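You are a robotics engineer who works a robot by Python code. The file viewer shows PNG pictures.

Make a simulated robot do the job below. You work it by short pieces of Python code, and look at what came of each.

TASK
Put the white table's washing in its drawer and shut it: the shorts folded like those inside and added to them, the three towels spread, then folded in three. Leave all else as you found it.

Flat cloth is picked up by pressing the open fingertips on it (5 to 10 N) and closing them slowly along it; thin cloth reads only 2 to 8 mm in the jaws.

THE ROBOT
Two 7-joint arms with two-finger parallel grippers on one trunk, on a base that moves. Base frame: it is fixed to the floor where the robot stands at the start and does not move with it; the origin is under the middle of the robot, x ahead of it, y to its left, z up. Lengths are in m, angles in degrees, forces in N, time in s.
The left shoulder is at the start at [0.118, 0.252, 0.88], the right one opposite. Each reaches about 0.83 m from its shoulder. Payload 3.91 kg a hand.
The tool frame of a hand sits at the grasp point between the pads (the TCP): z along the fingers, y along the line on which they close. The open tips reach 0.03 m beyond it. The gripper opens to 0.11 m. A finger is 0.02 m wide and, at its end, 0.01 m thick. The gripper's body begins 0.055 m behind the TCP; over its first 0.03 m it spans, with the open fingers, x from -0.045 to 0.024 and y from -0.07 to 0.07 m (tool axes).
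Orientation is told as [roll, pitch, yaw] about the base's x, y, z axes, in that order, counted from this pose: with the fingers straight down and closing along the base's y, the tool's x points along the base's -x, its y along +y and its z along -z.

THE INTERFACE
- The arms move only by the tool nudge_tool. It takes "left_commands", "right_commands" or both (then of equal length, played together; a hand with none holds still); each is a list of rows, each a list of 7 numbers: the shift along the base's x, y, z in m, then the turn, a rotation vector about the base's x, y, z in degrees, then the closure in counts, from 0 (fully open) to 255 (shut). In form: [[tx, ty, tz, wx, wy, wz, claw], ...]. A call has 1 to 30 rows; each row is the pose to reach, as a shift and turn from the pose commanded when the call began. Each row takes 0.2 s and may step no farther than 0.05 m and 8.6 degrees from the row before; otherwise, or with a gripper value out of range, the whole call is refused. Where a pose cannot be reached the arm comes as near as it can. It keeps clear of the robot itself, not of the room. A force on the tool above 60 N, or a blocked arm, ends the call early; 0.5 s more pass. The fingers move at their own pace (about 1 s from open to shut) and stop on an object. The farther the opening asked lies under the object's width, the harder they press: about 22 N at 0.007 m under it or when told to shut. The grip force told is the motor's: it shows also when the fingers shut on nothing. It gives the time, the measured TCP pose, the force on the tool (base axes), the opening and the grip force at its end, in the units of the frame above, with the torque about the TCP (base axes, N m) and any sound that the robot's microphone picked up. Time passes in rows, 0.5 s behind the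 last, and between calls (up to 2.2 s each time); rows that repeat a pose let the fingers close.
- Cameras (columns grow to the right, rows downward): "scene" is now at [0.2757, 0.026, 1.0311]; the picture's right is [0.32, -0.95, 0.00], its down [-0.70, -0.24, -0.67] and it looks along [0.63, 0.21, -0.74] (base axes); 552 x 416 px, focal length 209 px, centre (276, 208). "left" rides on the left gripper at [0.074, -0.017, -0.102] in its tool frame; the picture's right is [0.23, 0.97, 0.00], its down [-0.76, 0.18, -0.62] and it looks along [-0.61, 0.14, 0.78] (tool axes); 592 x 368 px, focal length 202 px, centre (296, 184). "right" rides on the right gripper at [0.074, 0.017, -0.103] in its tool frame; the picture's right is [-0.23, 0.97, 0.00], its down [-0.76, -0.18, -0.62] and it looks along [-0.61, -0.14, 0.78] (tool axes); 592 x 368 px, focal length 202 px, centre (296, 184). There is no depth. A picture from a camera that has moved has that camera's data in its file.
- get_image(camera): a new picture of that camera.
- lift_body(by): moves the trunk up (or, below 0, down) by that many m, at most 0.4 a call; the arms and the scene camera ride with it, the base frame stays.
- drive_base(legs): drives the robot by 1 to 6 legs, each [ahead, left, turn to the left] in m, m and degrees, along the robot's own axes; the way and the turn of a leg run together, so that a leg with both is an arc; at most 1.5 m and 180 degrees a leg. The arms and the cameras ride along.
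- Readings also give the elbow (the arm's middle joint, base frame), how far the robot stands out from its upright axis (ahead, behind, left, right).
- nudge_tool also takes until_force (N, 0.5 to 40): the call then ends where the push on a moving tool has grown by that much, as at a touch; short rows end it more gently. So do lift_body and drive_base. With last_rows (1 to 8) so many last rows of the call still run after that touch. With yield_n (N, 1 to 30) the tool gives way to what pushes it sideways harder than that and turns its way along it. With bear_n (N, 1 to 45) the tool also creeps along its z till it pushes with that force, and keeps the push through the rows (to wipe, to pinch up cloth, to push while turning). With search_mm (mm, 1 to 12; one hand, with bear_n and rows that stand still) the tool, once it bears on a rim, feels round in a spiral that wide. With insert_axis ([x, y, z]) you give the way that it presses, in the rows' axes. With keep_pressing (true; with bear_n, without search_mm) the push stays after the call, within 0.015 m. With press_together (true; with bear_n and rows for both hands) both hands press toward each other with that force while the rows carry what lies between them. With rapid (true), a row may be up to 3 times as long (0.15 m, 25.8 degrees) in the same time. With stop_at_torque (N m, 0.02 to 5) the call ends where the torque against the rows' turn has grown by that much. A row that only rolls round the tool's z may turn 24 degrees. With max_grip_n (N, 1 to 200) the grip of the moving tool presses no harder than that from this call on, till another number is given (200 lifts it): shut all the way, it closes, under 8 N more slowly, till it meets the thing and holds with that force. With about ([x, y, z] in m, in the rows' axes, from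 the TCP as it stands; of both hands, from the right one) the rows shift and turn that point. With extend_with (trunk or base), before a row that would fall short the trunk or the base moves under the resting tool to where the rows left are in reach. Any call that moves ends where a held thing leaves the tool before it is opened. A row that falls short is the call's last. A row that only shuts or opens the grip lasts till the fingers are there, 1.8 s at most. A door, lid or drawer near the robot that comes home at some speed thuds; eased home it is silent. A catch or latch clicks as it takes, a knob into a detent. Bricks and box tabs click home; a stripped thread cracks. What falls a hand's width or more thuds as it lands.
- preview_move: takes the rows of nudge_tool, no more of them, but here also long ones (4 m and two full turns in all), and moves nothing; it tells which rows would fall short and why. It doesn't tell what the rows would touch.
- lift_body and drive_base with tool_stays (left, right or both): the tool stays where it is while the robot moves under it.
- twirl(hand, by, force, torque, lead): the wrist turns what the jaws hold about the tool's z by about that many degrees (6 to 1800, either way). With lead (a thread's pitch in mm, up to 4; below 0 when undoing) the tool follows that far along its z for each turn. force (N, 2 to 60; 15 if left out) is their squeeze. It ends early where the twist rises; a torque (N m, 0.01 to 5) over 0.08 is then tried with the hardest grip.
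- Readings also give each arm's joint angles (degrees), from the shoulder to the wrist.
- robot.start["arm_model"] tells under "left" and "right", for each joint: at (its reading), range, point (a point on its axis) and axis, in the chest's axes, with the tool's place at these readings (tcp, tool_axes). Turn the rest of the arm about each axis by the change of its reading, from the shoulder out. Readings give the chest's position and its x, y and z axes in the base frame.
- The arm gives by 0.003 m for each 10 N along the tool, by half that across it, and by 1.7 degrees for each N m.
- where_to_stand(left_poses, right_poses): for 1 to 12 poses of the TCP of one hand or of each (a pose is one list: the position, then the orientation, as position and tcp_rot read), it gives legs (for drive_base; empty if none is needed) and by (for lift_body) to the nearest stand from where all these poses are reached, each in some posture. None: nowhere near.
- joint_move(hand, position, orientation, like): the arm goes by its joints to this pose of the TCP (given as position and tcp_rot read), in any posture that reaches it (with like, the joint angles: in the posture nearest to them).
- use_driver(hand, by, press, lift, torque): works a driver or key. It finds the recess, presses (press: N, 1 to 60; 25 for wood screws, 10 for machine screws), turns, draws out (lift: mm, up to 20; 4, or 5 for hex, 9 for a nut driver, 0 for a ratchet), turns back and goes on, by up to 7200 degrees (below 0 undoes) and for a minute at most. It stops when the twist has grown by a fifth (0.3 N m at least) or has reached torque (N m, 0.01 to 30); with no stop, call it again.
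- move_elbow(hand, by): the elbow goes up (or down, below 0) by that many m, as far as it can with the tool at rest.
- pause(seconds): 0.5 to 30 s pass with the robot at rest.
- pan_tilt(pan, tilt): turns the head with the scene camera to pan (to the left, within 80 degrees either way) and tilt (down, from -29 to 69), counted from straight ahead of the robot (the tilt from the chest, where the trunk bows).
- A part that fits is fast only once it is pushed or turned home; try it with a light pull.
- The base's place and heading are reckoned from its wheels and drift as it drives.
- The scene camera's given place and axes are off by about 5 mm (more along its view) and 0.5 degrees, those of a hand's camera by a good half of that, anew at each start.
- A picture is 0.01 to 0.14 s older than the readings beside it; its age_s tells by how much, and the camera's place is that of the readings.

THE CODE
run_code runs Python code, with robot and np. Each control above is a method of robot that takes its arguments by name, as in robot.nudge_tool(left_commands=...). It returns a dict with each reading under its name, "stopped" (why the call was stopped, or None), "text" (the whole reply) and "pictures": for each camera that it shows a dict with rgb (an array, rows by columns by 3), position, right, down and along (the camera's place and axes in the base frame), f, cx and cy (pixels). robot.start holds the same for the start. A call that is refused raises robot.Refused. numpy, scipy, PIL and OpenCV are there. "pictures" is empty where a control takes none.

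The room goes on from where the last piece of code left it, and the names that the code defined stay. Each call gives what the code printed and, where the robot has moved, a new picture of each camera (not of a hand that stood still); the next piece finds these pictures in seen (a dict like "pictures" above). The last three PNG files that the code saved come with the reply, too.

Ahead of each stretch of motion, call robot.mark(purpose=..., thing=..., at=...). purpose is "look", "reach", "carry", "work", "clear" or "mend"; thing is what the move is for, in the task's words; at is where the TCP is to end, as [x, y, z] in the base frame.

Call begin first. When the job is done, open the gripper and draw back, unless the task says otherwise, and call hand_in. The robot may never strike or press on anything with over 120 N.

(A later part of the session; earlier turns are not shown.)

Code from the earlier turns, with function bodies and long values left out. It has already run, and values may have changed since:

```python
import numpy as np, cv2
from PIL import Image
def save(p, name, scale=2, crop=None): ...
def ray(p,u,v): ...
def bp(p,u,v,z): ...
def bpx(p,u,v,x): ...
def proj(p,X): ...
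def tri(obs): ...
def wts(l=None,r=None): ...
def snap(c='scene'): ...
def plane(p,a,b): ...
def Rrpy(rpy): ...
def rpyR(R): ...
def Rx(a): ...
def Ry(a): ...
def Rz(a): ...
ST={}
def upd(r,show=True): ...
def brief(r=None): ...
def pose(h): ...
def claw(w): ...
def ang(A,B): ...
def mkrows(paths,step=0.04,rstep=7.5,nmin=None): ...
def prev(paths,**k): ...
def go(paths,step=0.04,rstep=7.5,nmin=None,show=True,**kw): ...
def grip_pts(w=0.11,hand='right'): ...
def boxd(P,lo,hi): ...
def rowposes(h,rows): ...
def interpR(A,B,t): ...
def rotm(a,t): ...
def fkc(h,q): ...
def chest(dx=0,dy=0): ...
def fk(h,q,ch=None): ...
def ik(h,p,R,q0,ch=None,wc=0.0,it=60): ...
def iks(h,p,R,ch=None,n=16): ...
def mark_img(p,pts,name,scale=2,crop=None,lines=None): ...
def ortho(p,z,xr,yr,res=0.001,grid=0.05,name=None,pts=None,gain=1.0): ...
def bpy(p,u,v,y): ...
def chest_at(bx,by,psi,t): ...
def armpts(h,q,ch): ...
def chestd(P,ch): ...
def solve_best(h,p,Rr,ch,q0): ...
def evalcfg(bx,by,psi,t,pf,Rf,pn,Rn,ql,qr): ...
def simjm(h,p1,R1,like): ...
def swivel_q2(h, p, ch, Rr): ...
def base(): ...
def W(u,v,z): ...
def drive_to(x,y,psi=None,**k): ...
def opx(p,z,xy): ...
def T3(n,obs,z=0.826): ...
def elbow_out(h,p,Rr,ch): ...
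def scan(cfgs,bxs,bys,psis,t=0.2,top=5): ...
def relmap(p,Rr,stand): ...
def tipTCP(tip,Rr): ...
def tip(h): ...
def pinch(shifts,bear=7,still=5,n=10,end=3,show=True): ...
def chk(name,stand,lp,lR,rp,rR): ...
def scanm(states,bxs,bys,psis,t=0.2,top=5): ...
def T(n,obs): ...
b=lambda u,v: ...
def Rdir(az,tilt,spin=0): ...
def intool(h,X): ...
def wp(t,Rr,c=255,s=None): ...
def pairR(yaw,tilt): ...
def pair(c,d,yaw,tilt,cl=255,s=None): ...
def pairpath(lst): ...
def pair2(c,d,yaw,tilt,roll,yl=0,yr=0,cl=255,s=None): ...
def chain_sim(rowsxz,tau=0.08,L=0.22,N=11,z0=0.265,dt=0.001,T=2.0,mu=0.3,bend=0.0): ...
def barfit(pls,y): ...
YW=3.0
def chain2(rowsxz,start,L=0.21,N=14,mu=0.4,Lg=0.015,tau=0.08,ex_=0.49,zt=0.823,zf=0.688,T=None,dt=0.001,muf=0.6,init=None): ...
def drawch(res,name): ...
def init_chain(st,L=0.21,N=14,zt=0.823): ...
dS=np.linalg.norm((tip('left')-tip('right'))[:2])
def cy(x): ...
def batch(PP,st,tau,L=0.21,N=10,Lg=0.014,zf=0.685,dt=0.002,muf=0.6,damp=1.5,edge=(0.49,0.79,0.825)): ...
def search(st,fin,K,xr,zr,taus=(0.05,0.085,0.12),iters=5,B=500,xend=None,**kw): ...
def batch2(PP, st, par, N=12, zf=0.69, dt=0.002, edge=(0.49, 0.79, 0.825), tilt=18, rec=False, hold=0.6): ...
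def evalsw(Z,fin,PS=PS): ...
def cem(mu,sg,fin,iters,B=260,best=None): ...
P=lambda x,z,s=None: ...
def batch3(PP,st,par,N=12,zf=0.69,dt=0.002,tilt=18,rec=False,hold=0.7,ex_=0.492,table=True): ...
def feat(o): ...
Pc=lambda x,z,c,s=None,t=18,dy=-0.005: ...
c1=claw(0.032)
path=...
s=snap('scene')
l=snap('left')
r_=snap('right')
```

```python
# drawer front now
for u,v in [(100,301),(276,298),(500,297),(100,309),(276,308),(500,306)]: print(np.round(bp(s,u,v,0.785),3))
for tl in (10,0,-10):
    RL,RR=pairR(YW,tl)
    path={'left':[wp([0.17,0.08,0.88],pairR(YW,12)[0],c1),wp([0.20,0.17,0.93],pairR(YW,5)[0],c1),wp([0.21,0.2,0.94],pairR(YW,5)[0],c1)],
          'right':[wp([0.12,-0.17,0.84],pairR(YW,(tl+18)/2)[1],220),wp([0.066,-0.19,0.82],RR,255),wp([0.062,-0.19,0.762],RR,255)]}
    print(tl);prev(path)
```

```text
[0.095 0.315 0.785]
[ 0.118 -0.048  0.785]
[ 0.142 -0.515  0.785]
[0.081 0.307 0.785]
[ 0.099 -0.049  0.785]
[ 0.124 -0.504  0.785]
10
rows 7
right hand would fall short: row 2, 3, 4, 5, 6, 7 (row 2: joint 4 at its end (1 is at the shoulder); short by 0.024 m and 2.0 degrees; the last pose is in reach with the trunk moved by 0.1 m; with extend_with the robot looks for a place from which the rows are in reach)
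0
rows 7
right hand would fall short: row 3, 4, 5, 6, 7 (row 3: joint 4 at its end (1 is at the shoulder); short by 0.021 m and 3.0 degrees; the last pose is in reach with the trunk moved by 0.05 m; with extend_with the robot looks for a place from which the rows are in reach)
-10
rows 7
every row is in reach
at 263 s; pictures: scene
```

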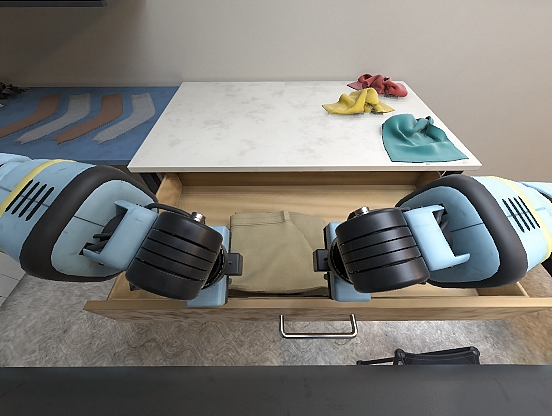

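```python
print('handle',np.round(bp(s,318,336,0.719),3))
yl=lambda x:-0.19+(x-0.07)*np.tan(np.radians(YW))
RRt=lambda t:pairR(YW,t)[1];RLt=lambda t:pairR(YW,t)[0]
pr=[wp([0.12,-0.17,0.835],RRt(4),220,0.03),wp([0.072,-0.188,0.815],RRt(-8),255,0.03),wp([0.068,yl(0.068),0.772],RRt(-10),255,0.025),wp([0.10,yl(0.1),0.766],RRt(-8),255,0.012),
    wp([0.20,yl(0.2),0.764],RRt(6),255,0.028),wp([0.40,yl(0.40),0.762],RRt(34),255,0.03),wp([0.462,yl(0.462),0.762],RRt(40),255,0.02)]
pl=[wp([0.17,0.07,0.87],RLt(14),c1),wp([0.18,0.11,0.90],RLt(10),c1),wp([0.19,0.14,0.92],RLt(8),c1),wp([0.20,0.17,0.93],RLt(6),c1),wp([0.21,0.2,0.94],RLt(5),c1),wp([0.21,0.2,0.94],RLt(5),c1),wp([0.21,0.2,0.94],RLt(5),c1)]
path={'left':pl,'right':pr}
o=prev(path)
if 'every row' in o['text']:
    robot.mark(purpose='work',thing='the drawer, pushed in to stand at the table',at=[0.475,-0.168,0.785])
    go(path)
    s=snap('scene');r_=snap('right');save(s,'s.png',2);save(r_,'r.png',2);print(tip('right'))
```

```text
handle [ 0.062 -0.141  0.719]
rows 23
every row is in reach
  l [0.2071, 0.1995, 0.9706] [4.8, 0.0, -87.2] F [-0.9, 0.1, -0.1] w 0.0316 g 0.0 q [131.4, 57.4, -87.4, 125.3, 96.8, -94.3, -21.7] el [0.04, 0.4652, 1.1221]
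  r [0.4384, -0.1718, 0.7809] [-38.8, 0.4, 92.8] F [-8.3, -3.5, -6.8] w 0.0 g 15.8 q [103.1, 30.2, -91.5, 91.7, 36.2, -65.8, -15.7] el [0.169, -0.439, 0.9891]
  > left joints allow a turn about the tool's z of: [150.0, -190.0]
  > right joints allow a turn about the tool's z of: [260.0, -190.0]
  > robot x, y, heading: [-0.2137, -0.0645, 2.7]
  > stops so far: 2
[ 0.45718365 -0.17104474  0.75752043]
at 267 s; pictures: scene, right, left, s.png, r.png
```

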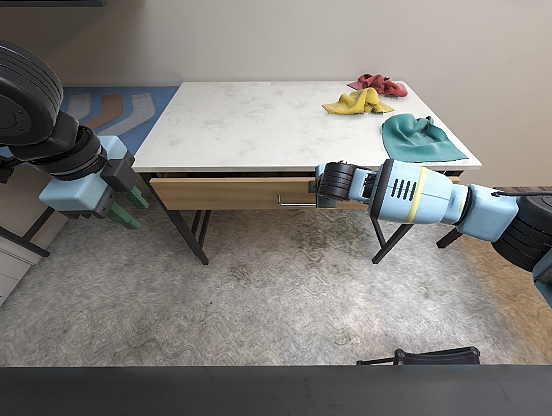

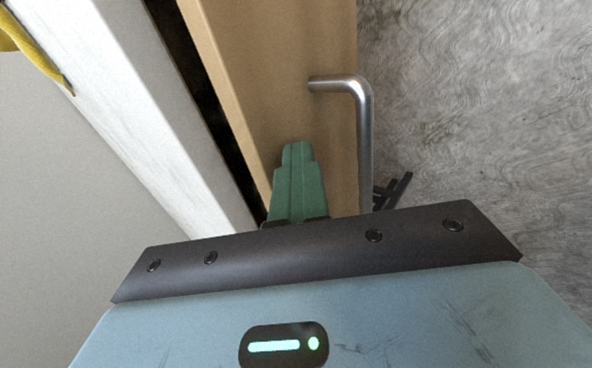

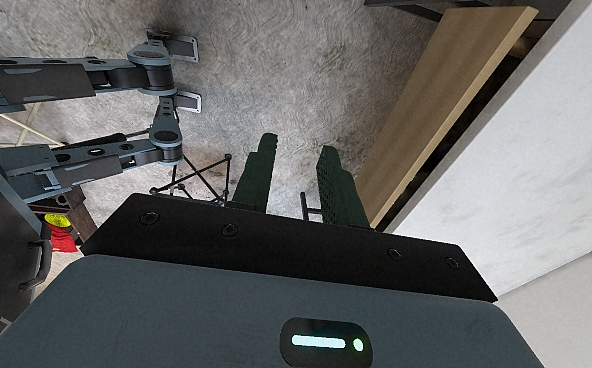

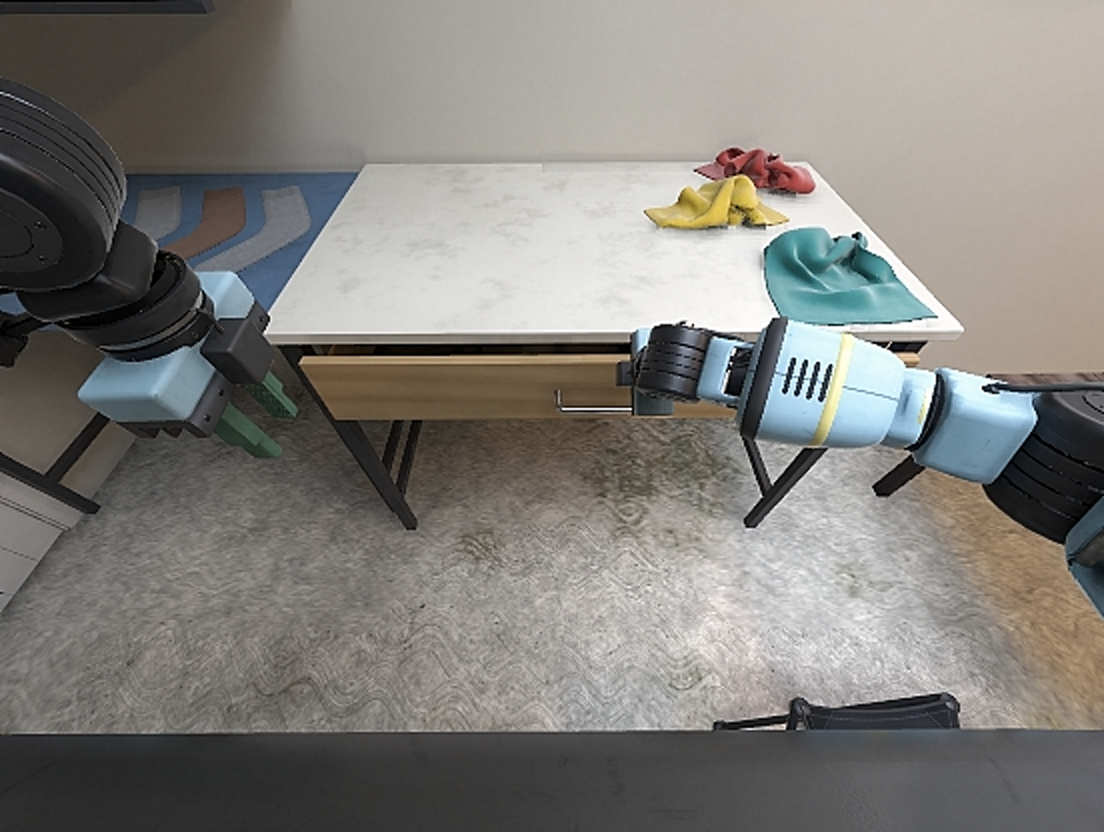

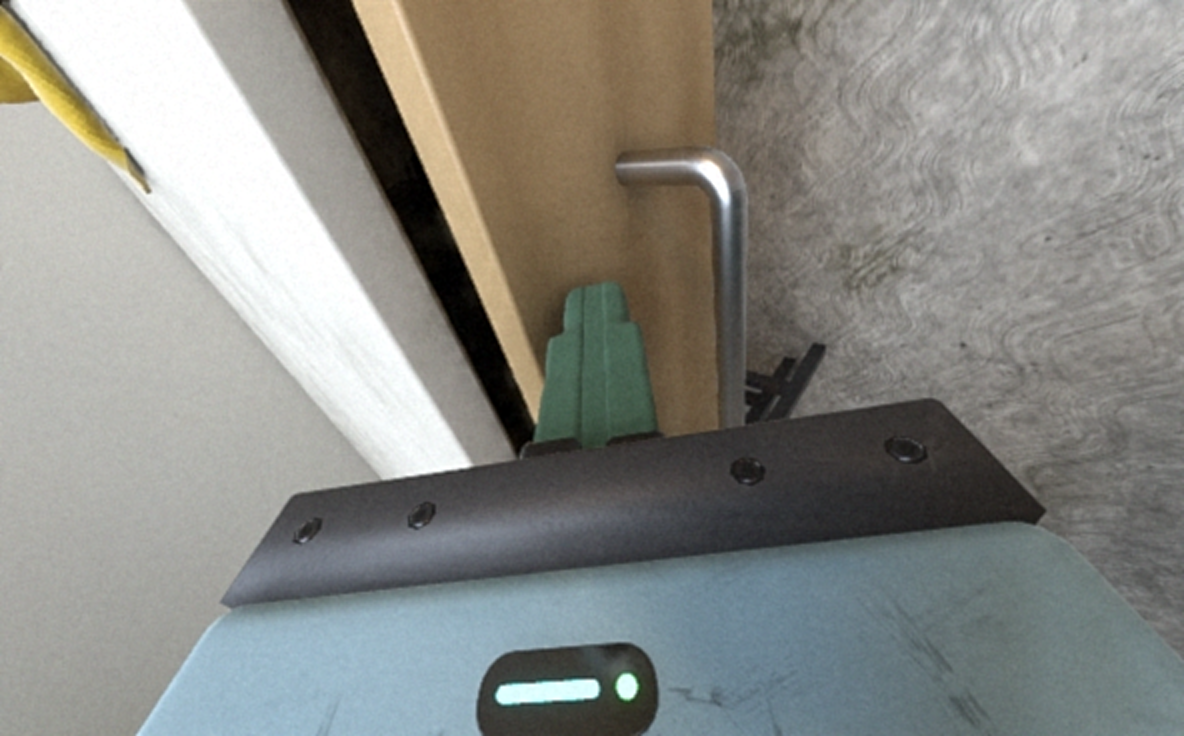

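```python
r=go({'right':[wp([0.518,yl(0.518),0.759],RRt(42),255,0.012)]},until_force=14)
s=snap('scene');r_=snap('right');save(r_,'r.png',2);print(tip('right'))
ortho(s,0.82,(0.45,1.15),(-0.72,0.0),res=0.0007,name='s.png')
```

```text
STOPPED: stopped in row 5 (right hand): the force on the tool changed by as much as was asked; the commanded pose now lies on the row's line, as far along as the tool got
  l [0.2065, 0.1998, 0.9708] [4.8, -0.1, -87.2] F [-0.7, 0.1, 0.0] w 0.0316 g 0.1 q [131.4, 57.4, -87.4, 125.3, 96.8, -94.2, -21.7] el [0.0401, 0.466, 1.1219]
  r [0.484, -0.1695, 0.7795] [-40.9, 0.3, 93.0] F [-5.2, -2.0, 1.2] w 0.0 g 15.8 q [102.9, 25.9, -90.1, 80.1, 36.6, -60.0, -20.8] el [0.1781, -0.416, 0.986]
  > right joints allow a turn about the tool's z of: [260.0, -190.0]
  > robot x, y, heading: [-0.2135, -0.0645, 2.7]
  > heard: thud
  > stops so far: 2
  > stopped in row 5 (right hand): the force on the tool changed by as much as was asked; the commanded pose now lies on the row's line, as far along as the tool got
[ 0.50362152 -0.16859057  0.75682471]
at 270 s; pictures: scene, right, r.png, s.png
```

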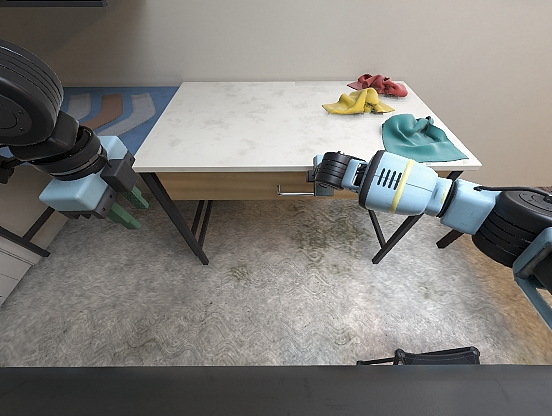

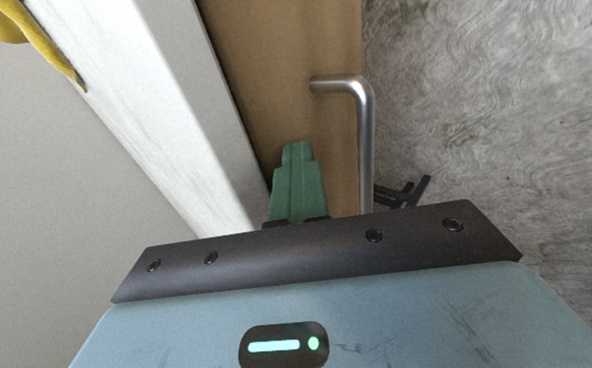

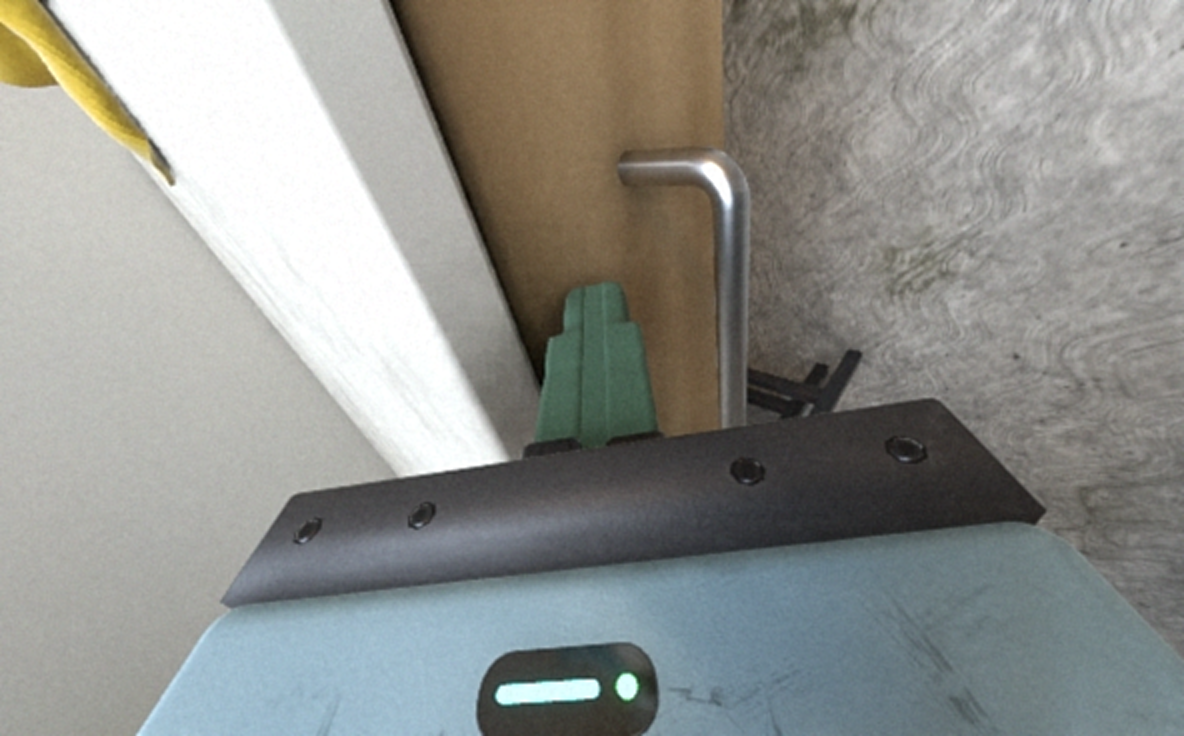

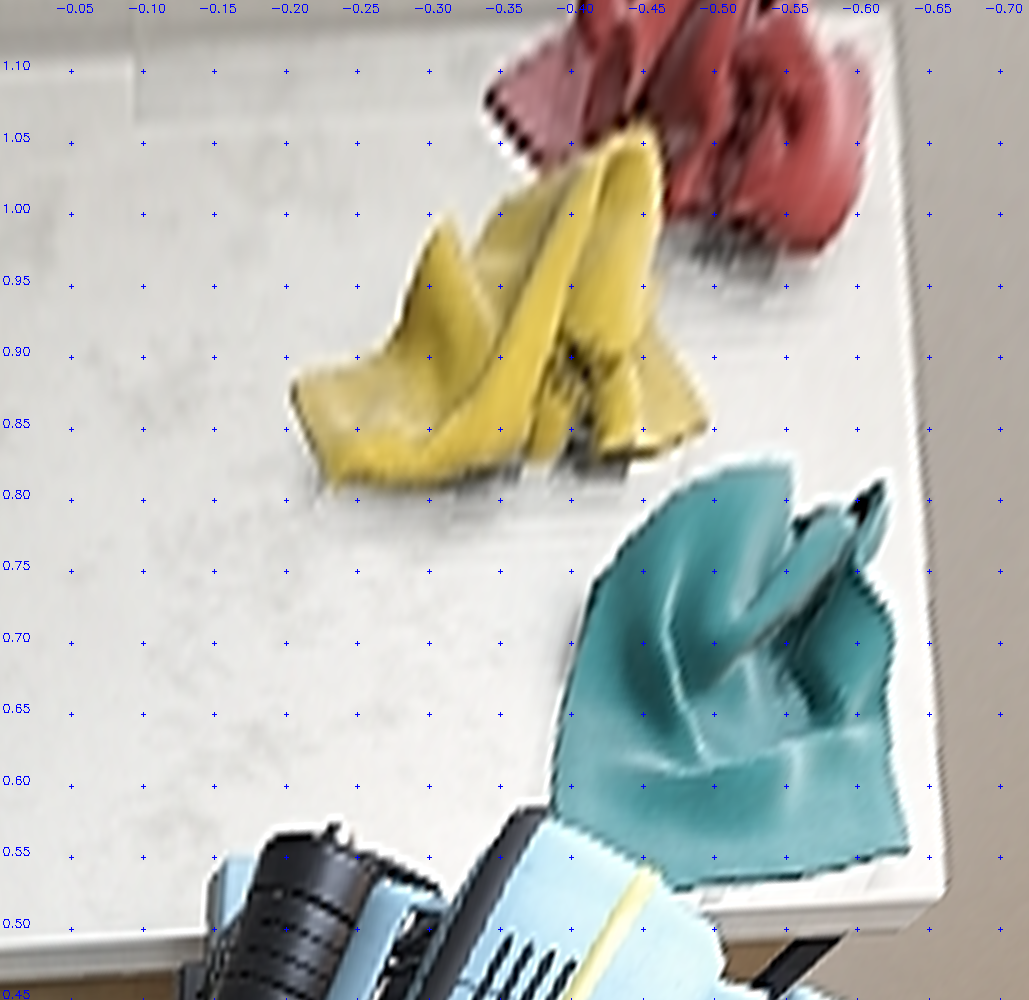

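```python
print(np.round(bp(s,391,161.5,0.82),3),np.round(bp(s,468.5,157.5,0.82),3))
A=np.array([0.535,-0.405,0.82]);Bc=np.array([0.555,-0.62,0.82])
RL,RR=pairR(5,0)
st=[[('left',A,RL),('right',Bc,RR)],[('left',A+[0.03,0.1,0.3],pairR(5,30)[0]),('right',Bc+[0.03,0.1,0.3],pairR(5,30)[1])]]
print('y>=-0.22');scanm(st,np.arange(0.05,0.34,0.03),[-0.22,-0.19],np.arange(-50,6,5))
print('x>=0.27');scanm(st,np.arange(0.24,0.34,0.03),[-0.22,-0.26,-0.3,-0.34],np.arange(-50,6,5))
save(snap('left'),'l.png',2)
```

```text
[ 0.528 -0.387  0.82 ] [ 0.56  -0.637  0.82 ]
y>=-0.22
   | 11.6 | 0.05 | -0.22 | -25 | q2 [12, 17] L [0.49, 0.56] a0.22 c0.25 | q2 [22, 18] L [0.44, 0.52] a0.22 c0.16
   | 8.6 | 0.05 | -0.19 | -30 | q2 [14, 9] L [0.5, 0.59] a0.22 c0.25 | q2 [24, 13] L [0.44, 0.54] a0.22 c0.17
   | 7.5 | 0.05 | -0.22 | -30 | q2 [20, 8] L [0.47, 0.59] a0.22 c0.26 | q2 [29, 10] L [0.42, 0.54] a0.22 c0.16
   | 7.4 | 0.08 | -0.19 | -30 | q2 [14, 15] L [0.48, 0.57] a0.22 c0.25 | q2 [22, 17] L [0.42, 0.52] a0.22 c0.14
   | 6.9 | 0.05 | -0.19 | -25 | q2 [7, 18] L [0.52, 0.57] a0.22 c0.24 | q2 [17, 20] L [0.46, 0.52] a0.22 c0.16
x>=0.27
   | -7.5 | 0.24 | -0.3 | -50 | q2 [39, 3] L [0.22, 0.47] a0.22 c0.09 | q2 [39, 4] L [0.26, 0.44] a0.22 c0.06
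   | -9.2 | 0.24 | -0.3 | -45 | q2 [34, 10] L [0.24, 0.45] a0.22 c0.10 | q2 [36, 9] L [0.27, 0.43] a0.22 c0.05
   | -11.2 | 0.27 | -0.3 | -50 | q2 [32, 7] L [0.22, 0.44] a0.22 c0.07 | q2 [34, 8] L [0.26, 0.42] a0.22 c0.04
   | -11.7 | 0.24 | -0.26 | -50 | q2 [34, 7] L [0.26, 0.48] a0.22 c0.12 | q2 [34, 8] L [0.28, 0.45] a0.22 c0.04
   | -11.7 | 0.24 | -0.34 | -30 | q2 [24, 25] L [0.27, 0.38] a0.22 c0.11 | q2 [34, 18] L [0.28, 0.38] a0.22 c0.04
at 270 s; pictures: l.png
```

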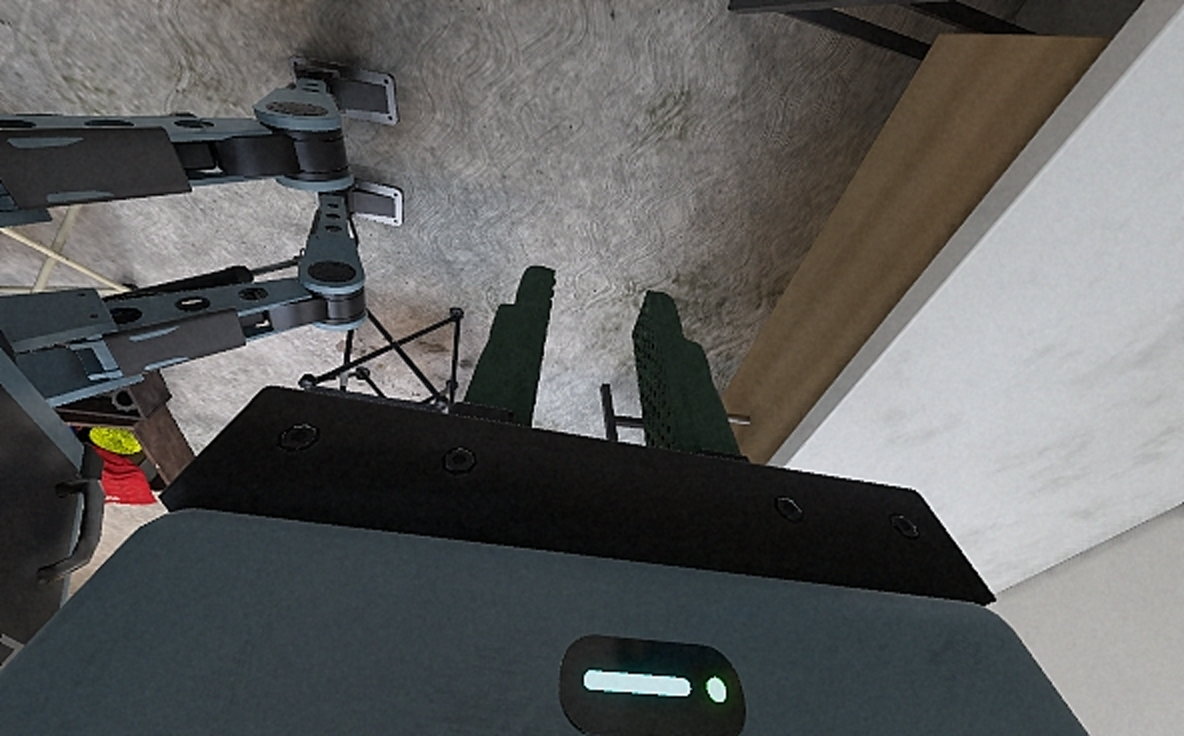

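```python
l=snap('left');b,ps=base()
for nm,(u,v) in dict(lf1=(394,73),lf2=(398,122),lf3=(292,57),rf1=(403,187),rf2=(404,225),rf3=(350,226)).items():
    X=bp(l,u/2,v/2,0.02);print(nm,np.round(X,3),np.round(Rz(-ps)@(X-b),3))
for nm,(u,v) in dict(s1=(457,315),s2=(305,383),s3=(362,375),s4=(455,385)).items():
    print(nm,[np.round(bp(l,u/2,v/2,z),3) for z in(0.01,0.38)])
s=snap('scene')
for u,v in [(398,351),(473,349),(359,362)]: print([np.round(bp(s,u,v,z),3) for z in(0.01,0.35,0.42)])
save(l,'l.png',5,crop=(100,20,280,230))
```

```text
lf1 [-0.115  0.123  0.02 ] [0.108 0.182 0.02 ]
lf2 [-0.108  0.035  0.02 ] [0.11  0.094 0.02 ]
lf3 [-0.303  0.096  0.02 ] [-0.081  0.165  0.02 ]
rf1 [-0.098 -0.101  0.02 ] [ 0.113 -0.042  0.02 ]
rf2 [-0.096 -0.195  0.02 ] [ 0.111 -0.136  0.02 ]
rf3 [-0.223 -0.23   0.02 ] [-0.017 -0.165  0.02 ]
s1 [array([ 0.049, -0.44 ,  0.01 ]), array([ 0.093, -0.192,  0.38 ])]
s2 [array([-0.404, -0.814,  0.01 ]), array([-0.202, -0.435,  0.38 ])]
s3 [array([-0.229, -0.741,  0.01 ]), array([-0.088, -0.388,  0.38 ])]
s4 [array([ 0.063, -0.725,  0.01 ]), array([ 0.103, -0.377,  0.38 ])]
[array([ 0.103, -0.645,  0.01 ]), array([ 0.074, -0.482,  0.35 ]), array([ 0.068, -0.448,  0.42 ])]
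[array([ 0.128, -1.015,  0.01 ]), array([ 0.093, -0.75 ,  0.35 ]), array([ 0.085, -0.695,  0.42 ])]
[array([ 0.05 , -0.446,  0.01 ]), array([ 0.036, -0.338,  0.35 ]), array([ 0.033, -0.315,  0.42 ])]
at 270 s; pictures: l.png
```

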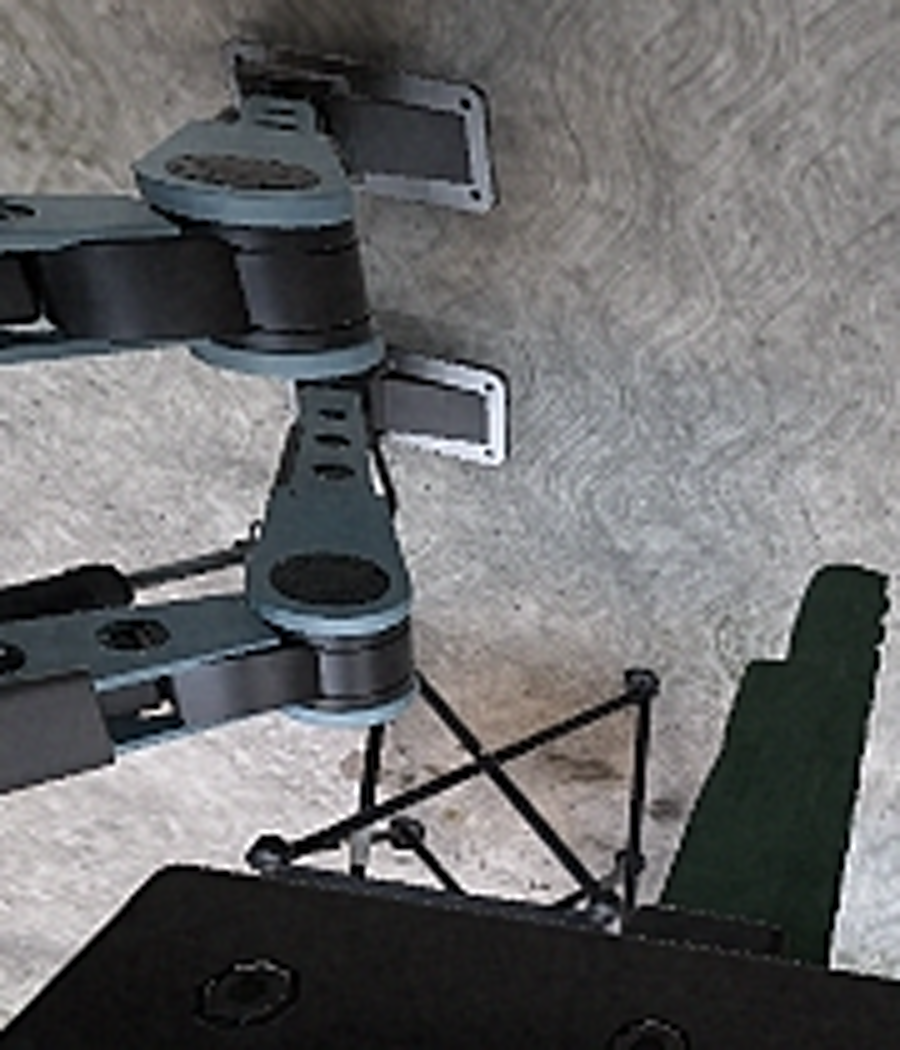

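```python
robot.mark(purpose='clear',thing='the drawer',at=list(map(float,W(0.45,-0.3,0.99))))
cO=claw(0.04)
path={'right':[wp([0.47,-0.172,0.775],RRt(40),255,0.025),wp([0.39,-0.23,0.86],RRt(24),220,0.045),wp(W(0.46,-0.30,0.96),pairR(2.7+20,0)[1],cO,0.045)]}
o=prev(path)
go(path)
robot.mark(purpose='reach',thing='the teal towel',at=[0.555,-0.62,0.85])
drive_to(0.10,-0.175,-28)
s=snap('scene');r_=snap('right');l=snap('left')
save(s,'s.png',2);save(r_,'r.png',2)
ortho(s,0.82,(0.45,1.15),(-0.72,0.0),res=0.0007,name='o.png');print(ST['robot x, y, heading'])
```

```text
rows 10
every row is in reach
  l [0.207, 0.1998, 0.9705] [4.8, -0.1, -87.2] F [-0.6, 0.1, 0.1] w 0.0316 g 0.0 q [131.4, 57.4, -87.3, 125.3, 96.9, -94.3, -21.7] el [0.0401, 0.4661, 1.1211]
  r [0.2607, -0.3422, 0.9895] [-0.5, 0.0, 112.9] F [0.1, -0.2, 0.1] w 0.0402 g 0.0 q [124.0, 60.6, -76.3, 114.5, 98.0, -103.8, -55.2] el [0.076, -0.5779, 1.1]
  > right joints allow a turn about the tool's z of: [230.0, -110.0]
  > robot x, y, heading: [-0.2137, -0.0646, 2.7]
  > stops so far: 2
  l [0.5965, -0.1652, 0.9701] [4.8, -0.1, -118.3] F [-0.5, 0.6, -0.1] w 0.0316 g 0.0 q [131.5, 57.4, -87.3, 125.3, 96.9, -94.3, -21.7] el [0.59, 0.1489, 1.1212]
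  r [0.3628, -0.6569, 0.9897] [-0.3, 0.0, 81.7] F [-0.2, -0.4, 0.0] w 0.0402 g 0.0 q [124.0, 60.5, -76.3, 114.3, 98.1, -104.0, -55.2] el [0.083, -0.763, 1.1001]
  > robot x, y, heading: [0.1047, -0.1769, -28.2]
  > stops so far: 2
[0.1047, -0.1769, -28.2]
at 275 s; pictures: scene, right, left, s.png, r.png, o.png
```

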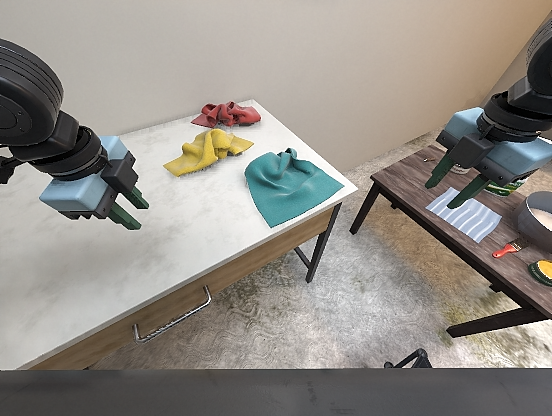

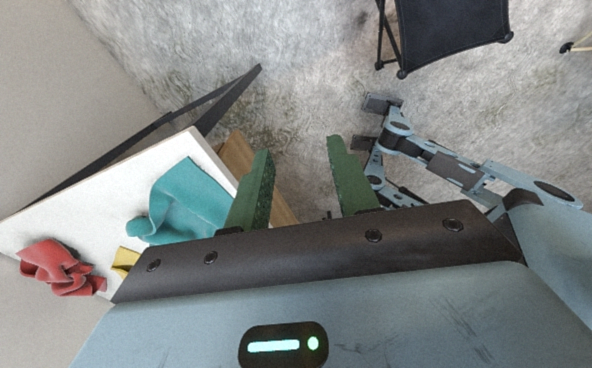

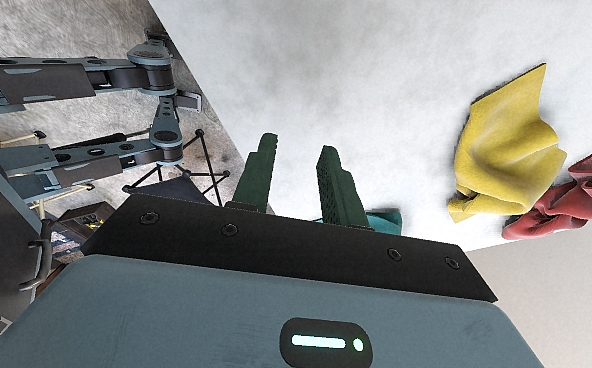

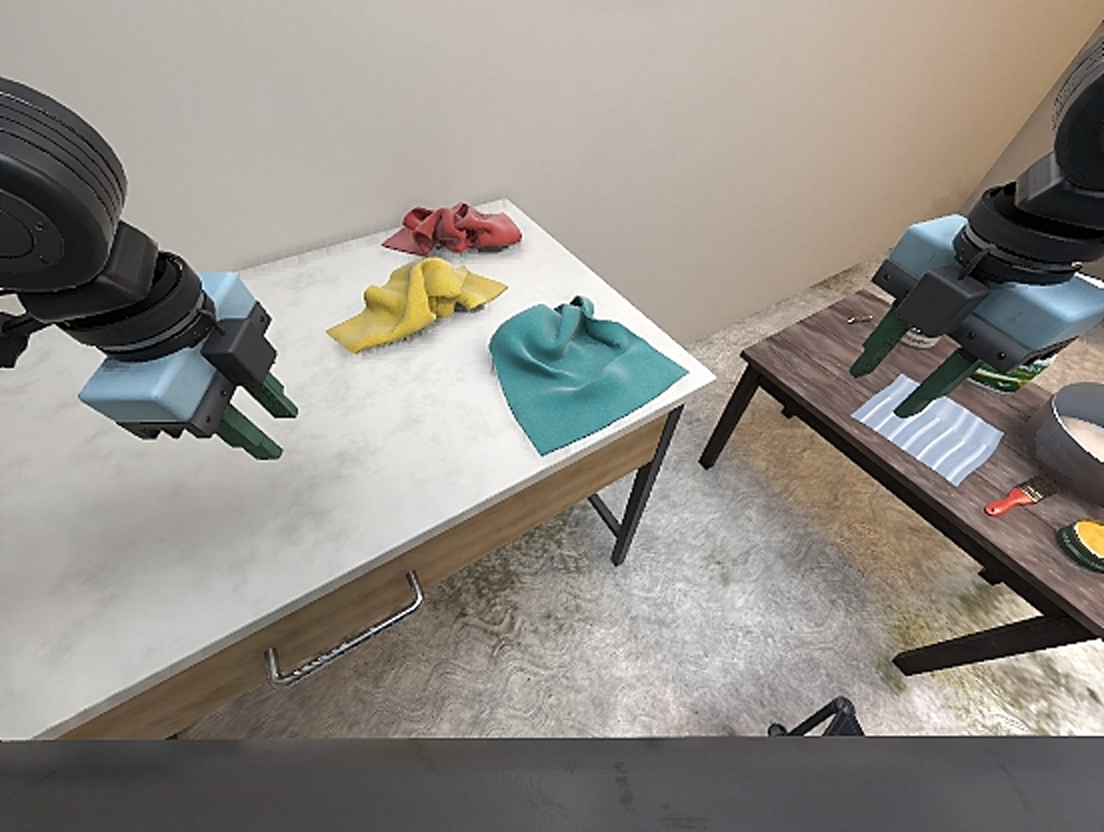

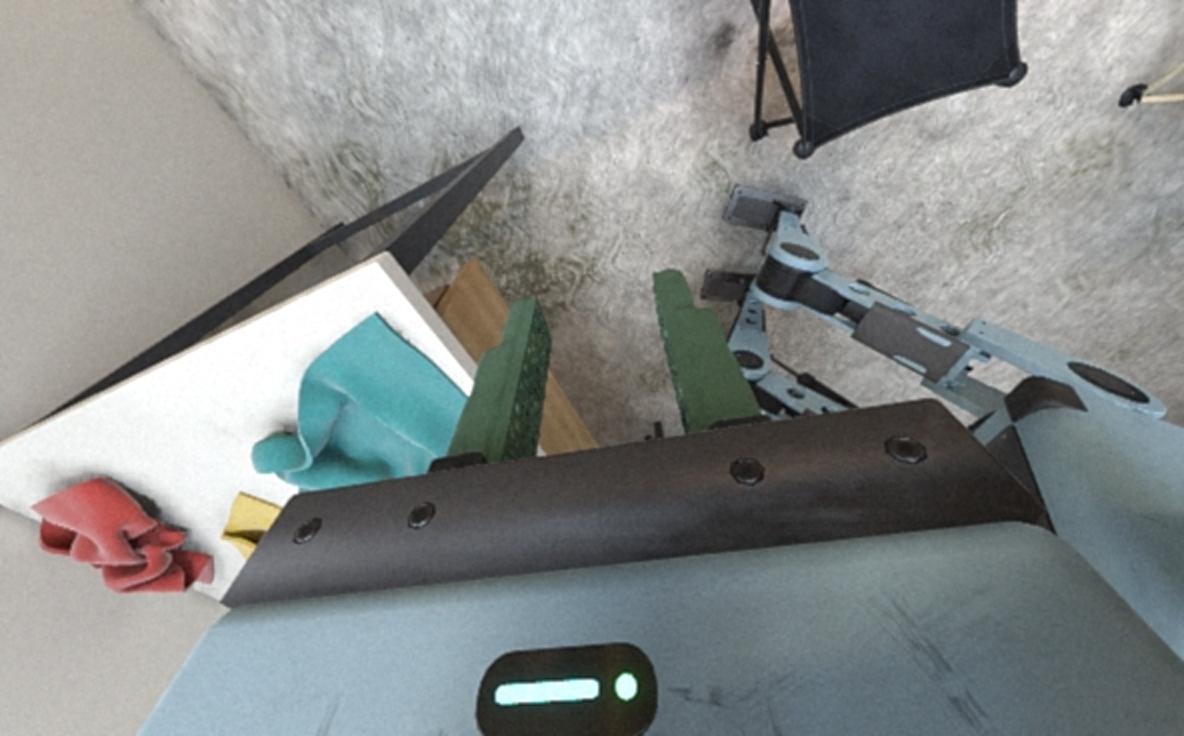

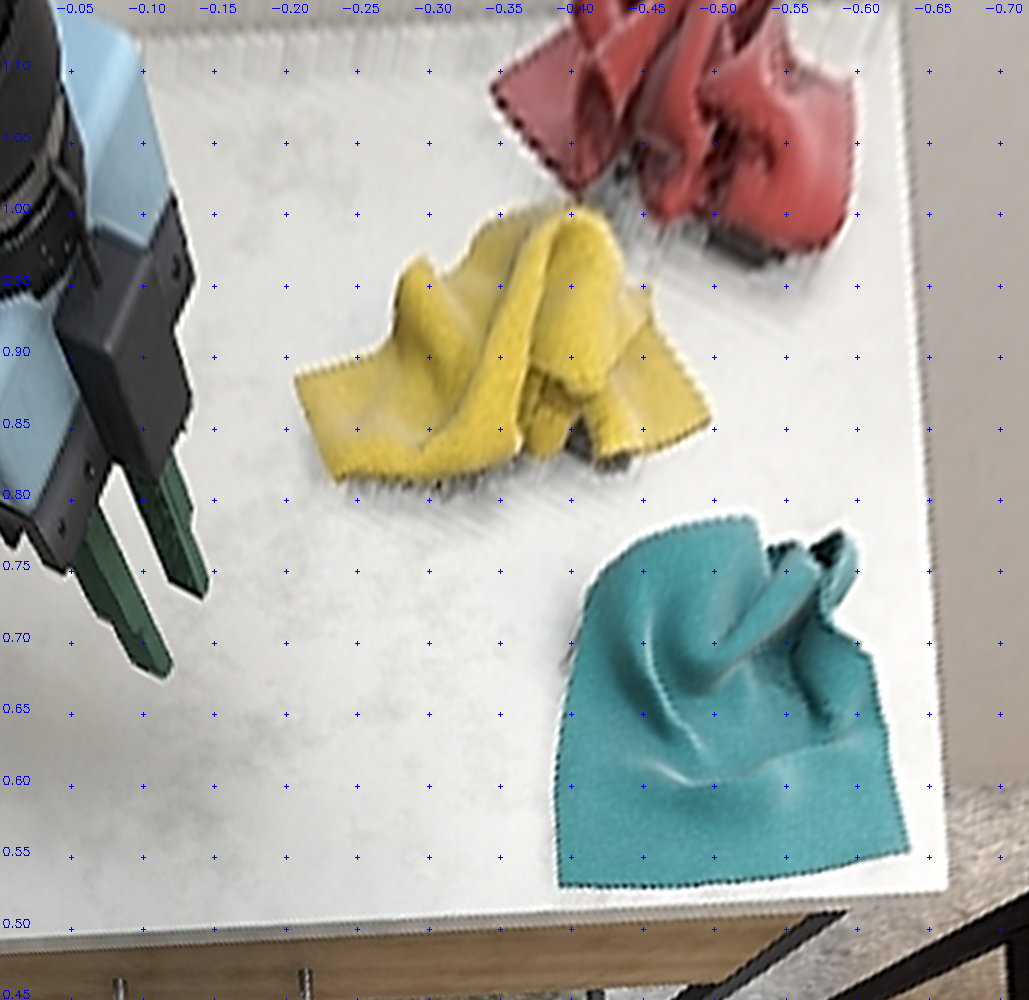

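```python
A=np.array([0.530,-0.392,0.82]);Bc=np.array([0.555,-0.637,0.82])
RLa=pairR(1,0)[0];RRb=pairR(11,0)[1]
gA=A+Rz(1)@[0.017,-0.014,0];gB=Bc+Rz(11)@[0.017,0.014,0]
cO=claw(0.04)
path={'left':[wp([0.565,-0.33,0.91],pairR(-10,2)[0],cO,0.04),wp(gA+[0,0,0.045],RLa,cO,0.025)],
      'right':[wp([0.50,-0.635,0.92],pairR(4,0)[1],cO,0.04),wp(gB+[0,0,0.045],RRb,cO,0.025)]}
o=prev(path)
if 'every row' in o['text']:
    robot.mark(purpose='reach',thing="the teal towel's near corners",at=list(map(float,gB+[0,0,0.03])))
    go(path)
    s=snap('scene');r_=snap('right');l=snap('left')
    save(l,'l.png',2);save(r_,'r.png',2)
    a=ortho(l,0.82,(0.48,0.62),(-0.47,-0.33),res=0.0003,grid=0.02,pts=[tip('left')]);b_=ortho(r_,0.82,(0.48,0.62),(-0.70,-0.56),res=0.0003,grid=0.02,pts=[tip('right')])
    Image.fromarray(np.hstack([a,b_[:a.shape[0]]])).save('o.png');print(tip('left'),tip('right'))
```

```text
rows 9
every row is in reach
  l [0.5467, -0.4056, 0.895] [0.0, 0.0, -89.2] F [-0.5, 0.7, 0.0] w 0.0386 g 0.1 q [123.8, 13.5, -93.2, 91.1, 92.7, -87.5, 16.6] el [0.602, -0.1019, 1.0969]
  r [0.5687, -0.62, 0.8951] [0.0, 0.0, 101.0] F [-0.5, -0.3, 0.0] w 0.0402 g 0.1 q [117.1, 25.6, -82.8, 71.8, 85.0, -94.1, -83.7] el [0.267, -0.683, 1.0652]
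  > left joints allow a turn about the tool's z of: [180.0, -150.0]
  > right joints allow a turn about the tool's z of: [260.0, -80.0]
  > robot x, y, heading: [0.105, -0.177, -28.2]
  > stops so far: 2
[ 0.5467 -0.4056  0.865 ] [ 0.5687 -0.62    0.8651]
at 278 s; pictures: scene, right, left, l.png, r.png, o.png
```

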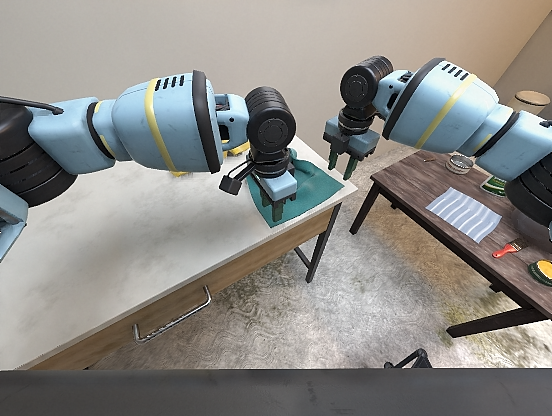

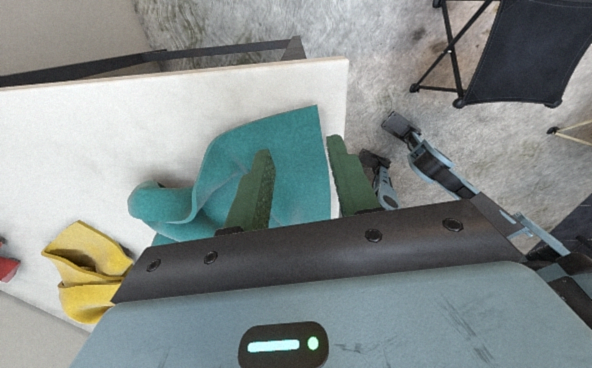

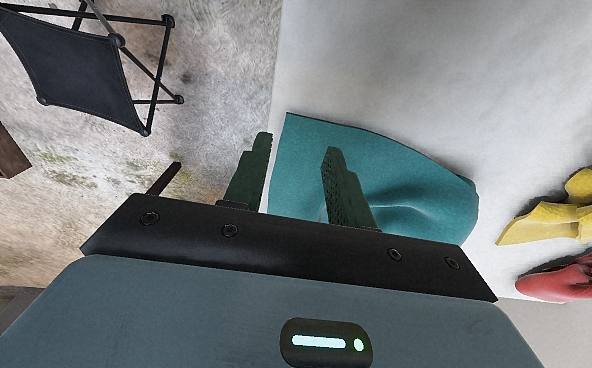

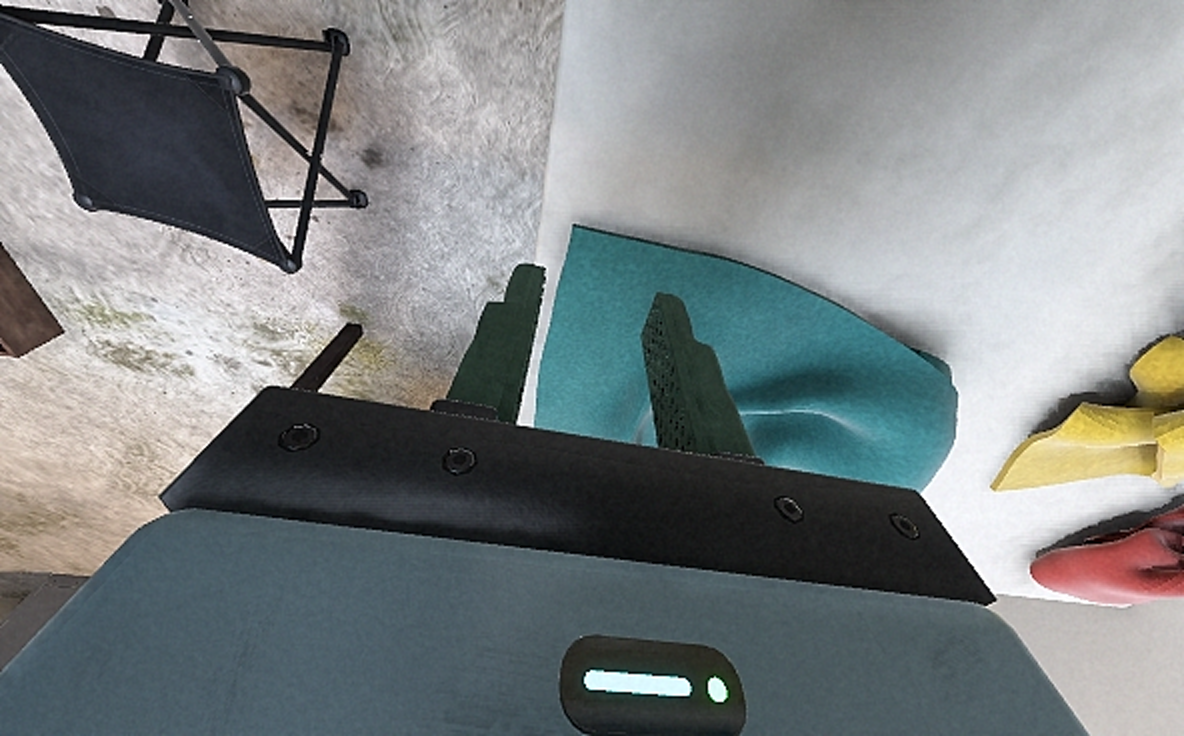

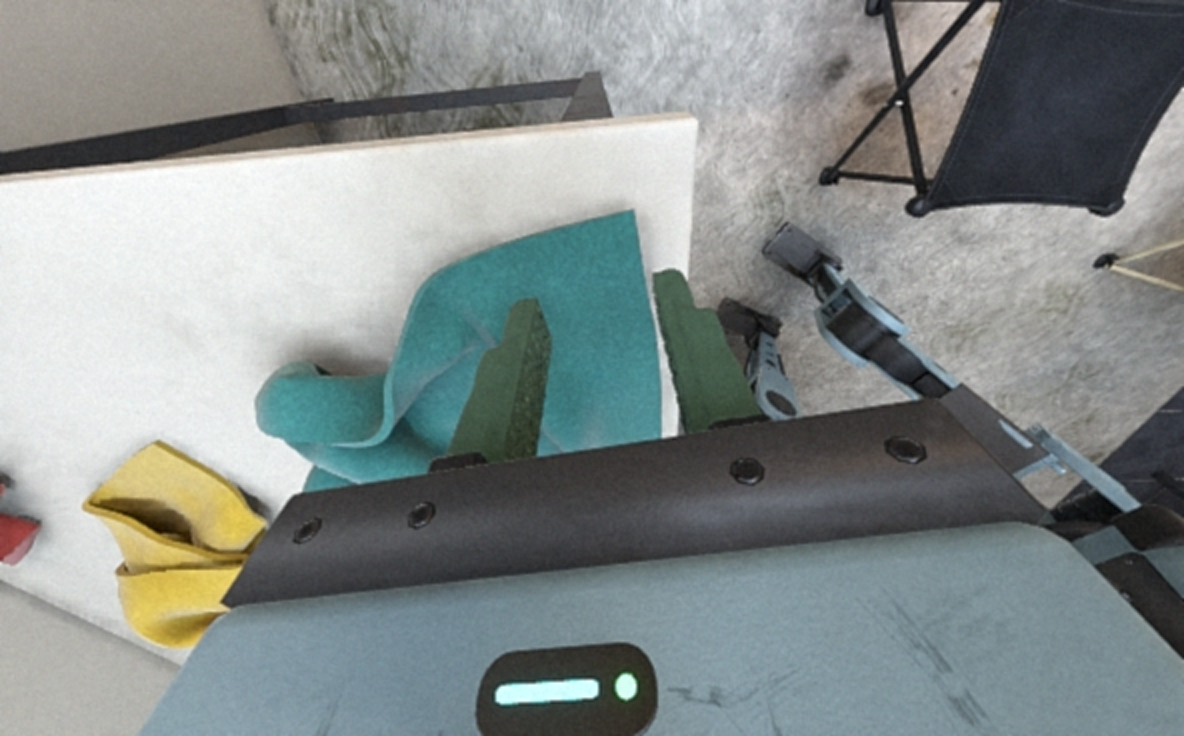

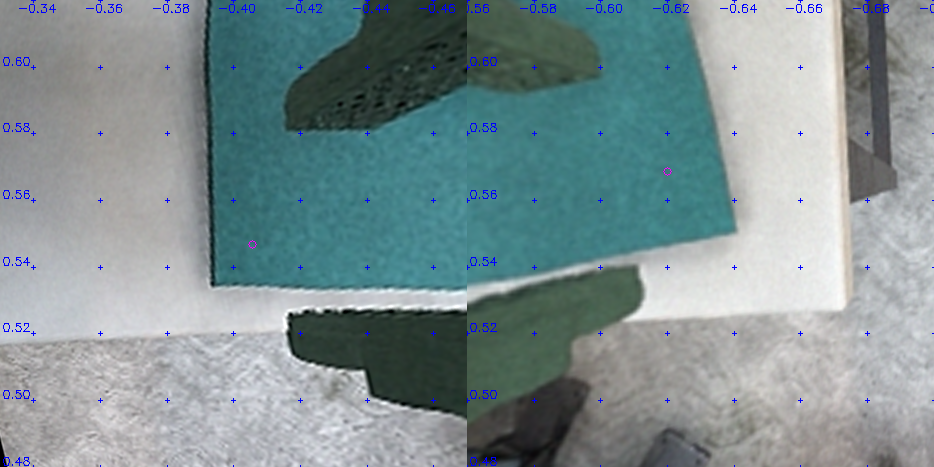

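```python
gA=np.array([0.550,-0.408,0.825]);gB=np.array([0.5635,-0.624,0.825])
go({'left':[wp(gA,RLa,cO,0.016)],'right':[wp(gB,RRb,cO,0.016)]})
pinch({'left':[0,0,0],'right':[0,0,0]},bear=6,still=4,n=9,end=2)
r_=snap('right');l=snap('left');save(l,'l.png',4,crop=(180,60,420,240));save(r_,'r.png',4,crop=(180,60,420,240));print(tip('left'),tip('right'))
```

```text
l [0.5502, -0.4084, 0.8553] [0.0, 0.0, -88.7] F [-0.7, 0.6, 0.5] w 0.0386 g 0.1 q [119.9, 13.0, -95.1, 89.6, 89.0, -84.6, 16.4] el [0.601, -0.1051, 1.074]
  r [0.5641, -0.6241, 0.8554] [-0.1, 0.0, 100.9] F [-0.2, -0.5, 0.1] w 0.0402 g 0.0 q [113.3, 26.6, -83.5, 72.5, 82.6, -90.8, -83.9] el [0.2621, -0.6861, 1.0451]
  > left joints allow a turn about the tool's z of: [180.0, -150.0]
  > right joints allow a turn about the tool's z of: [260.0, -80.0]
  > robot x, y, heading: [0.105, -0.1771, -28.2]
  > stops so far: 2
  l [0.5509, -0.4074, 0.8531] [0.4, -0.3, -89.0] F [-0.4, 0.9, 5.7] w 0.0047 g 22.1 q [119.7, 13.2, -95.2, 89.8, 88.4, -84.4, 16.2] el [0.601, -0.104, 1.072]
  r [0.5643, -0.6238, 0.8501] [-0.3, -0.2, 101.1] F [0.8, 0.5, 6.6] w 0.0047 g 21.8 q [112.6, 26.5, -83.2, 72.2, 82.1, -90.2, -84.3] el [0.261, -0.685, 1.041]
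  > left joints allow a turn about the tool's z of: [180.0, -150.0]
  > right joints allow a turn about the tool's z of: [260.0, -80.0]
  > robot x, y, heading: [0.105, -0.1771, -28.2]
  > stops so far: 2
[ 0.55111215 -0.4075534   0.82310114] [ 0.56443398 -0.623667    0.82010059]
at 283 s; pictures: scene, right, left, l.png, r.png
```

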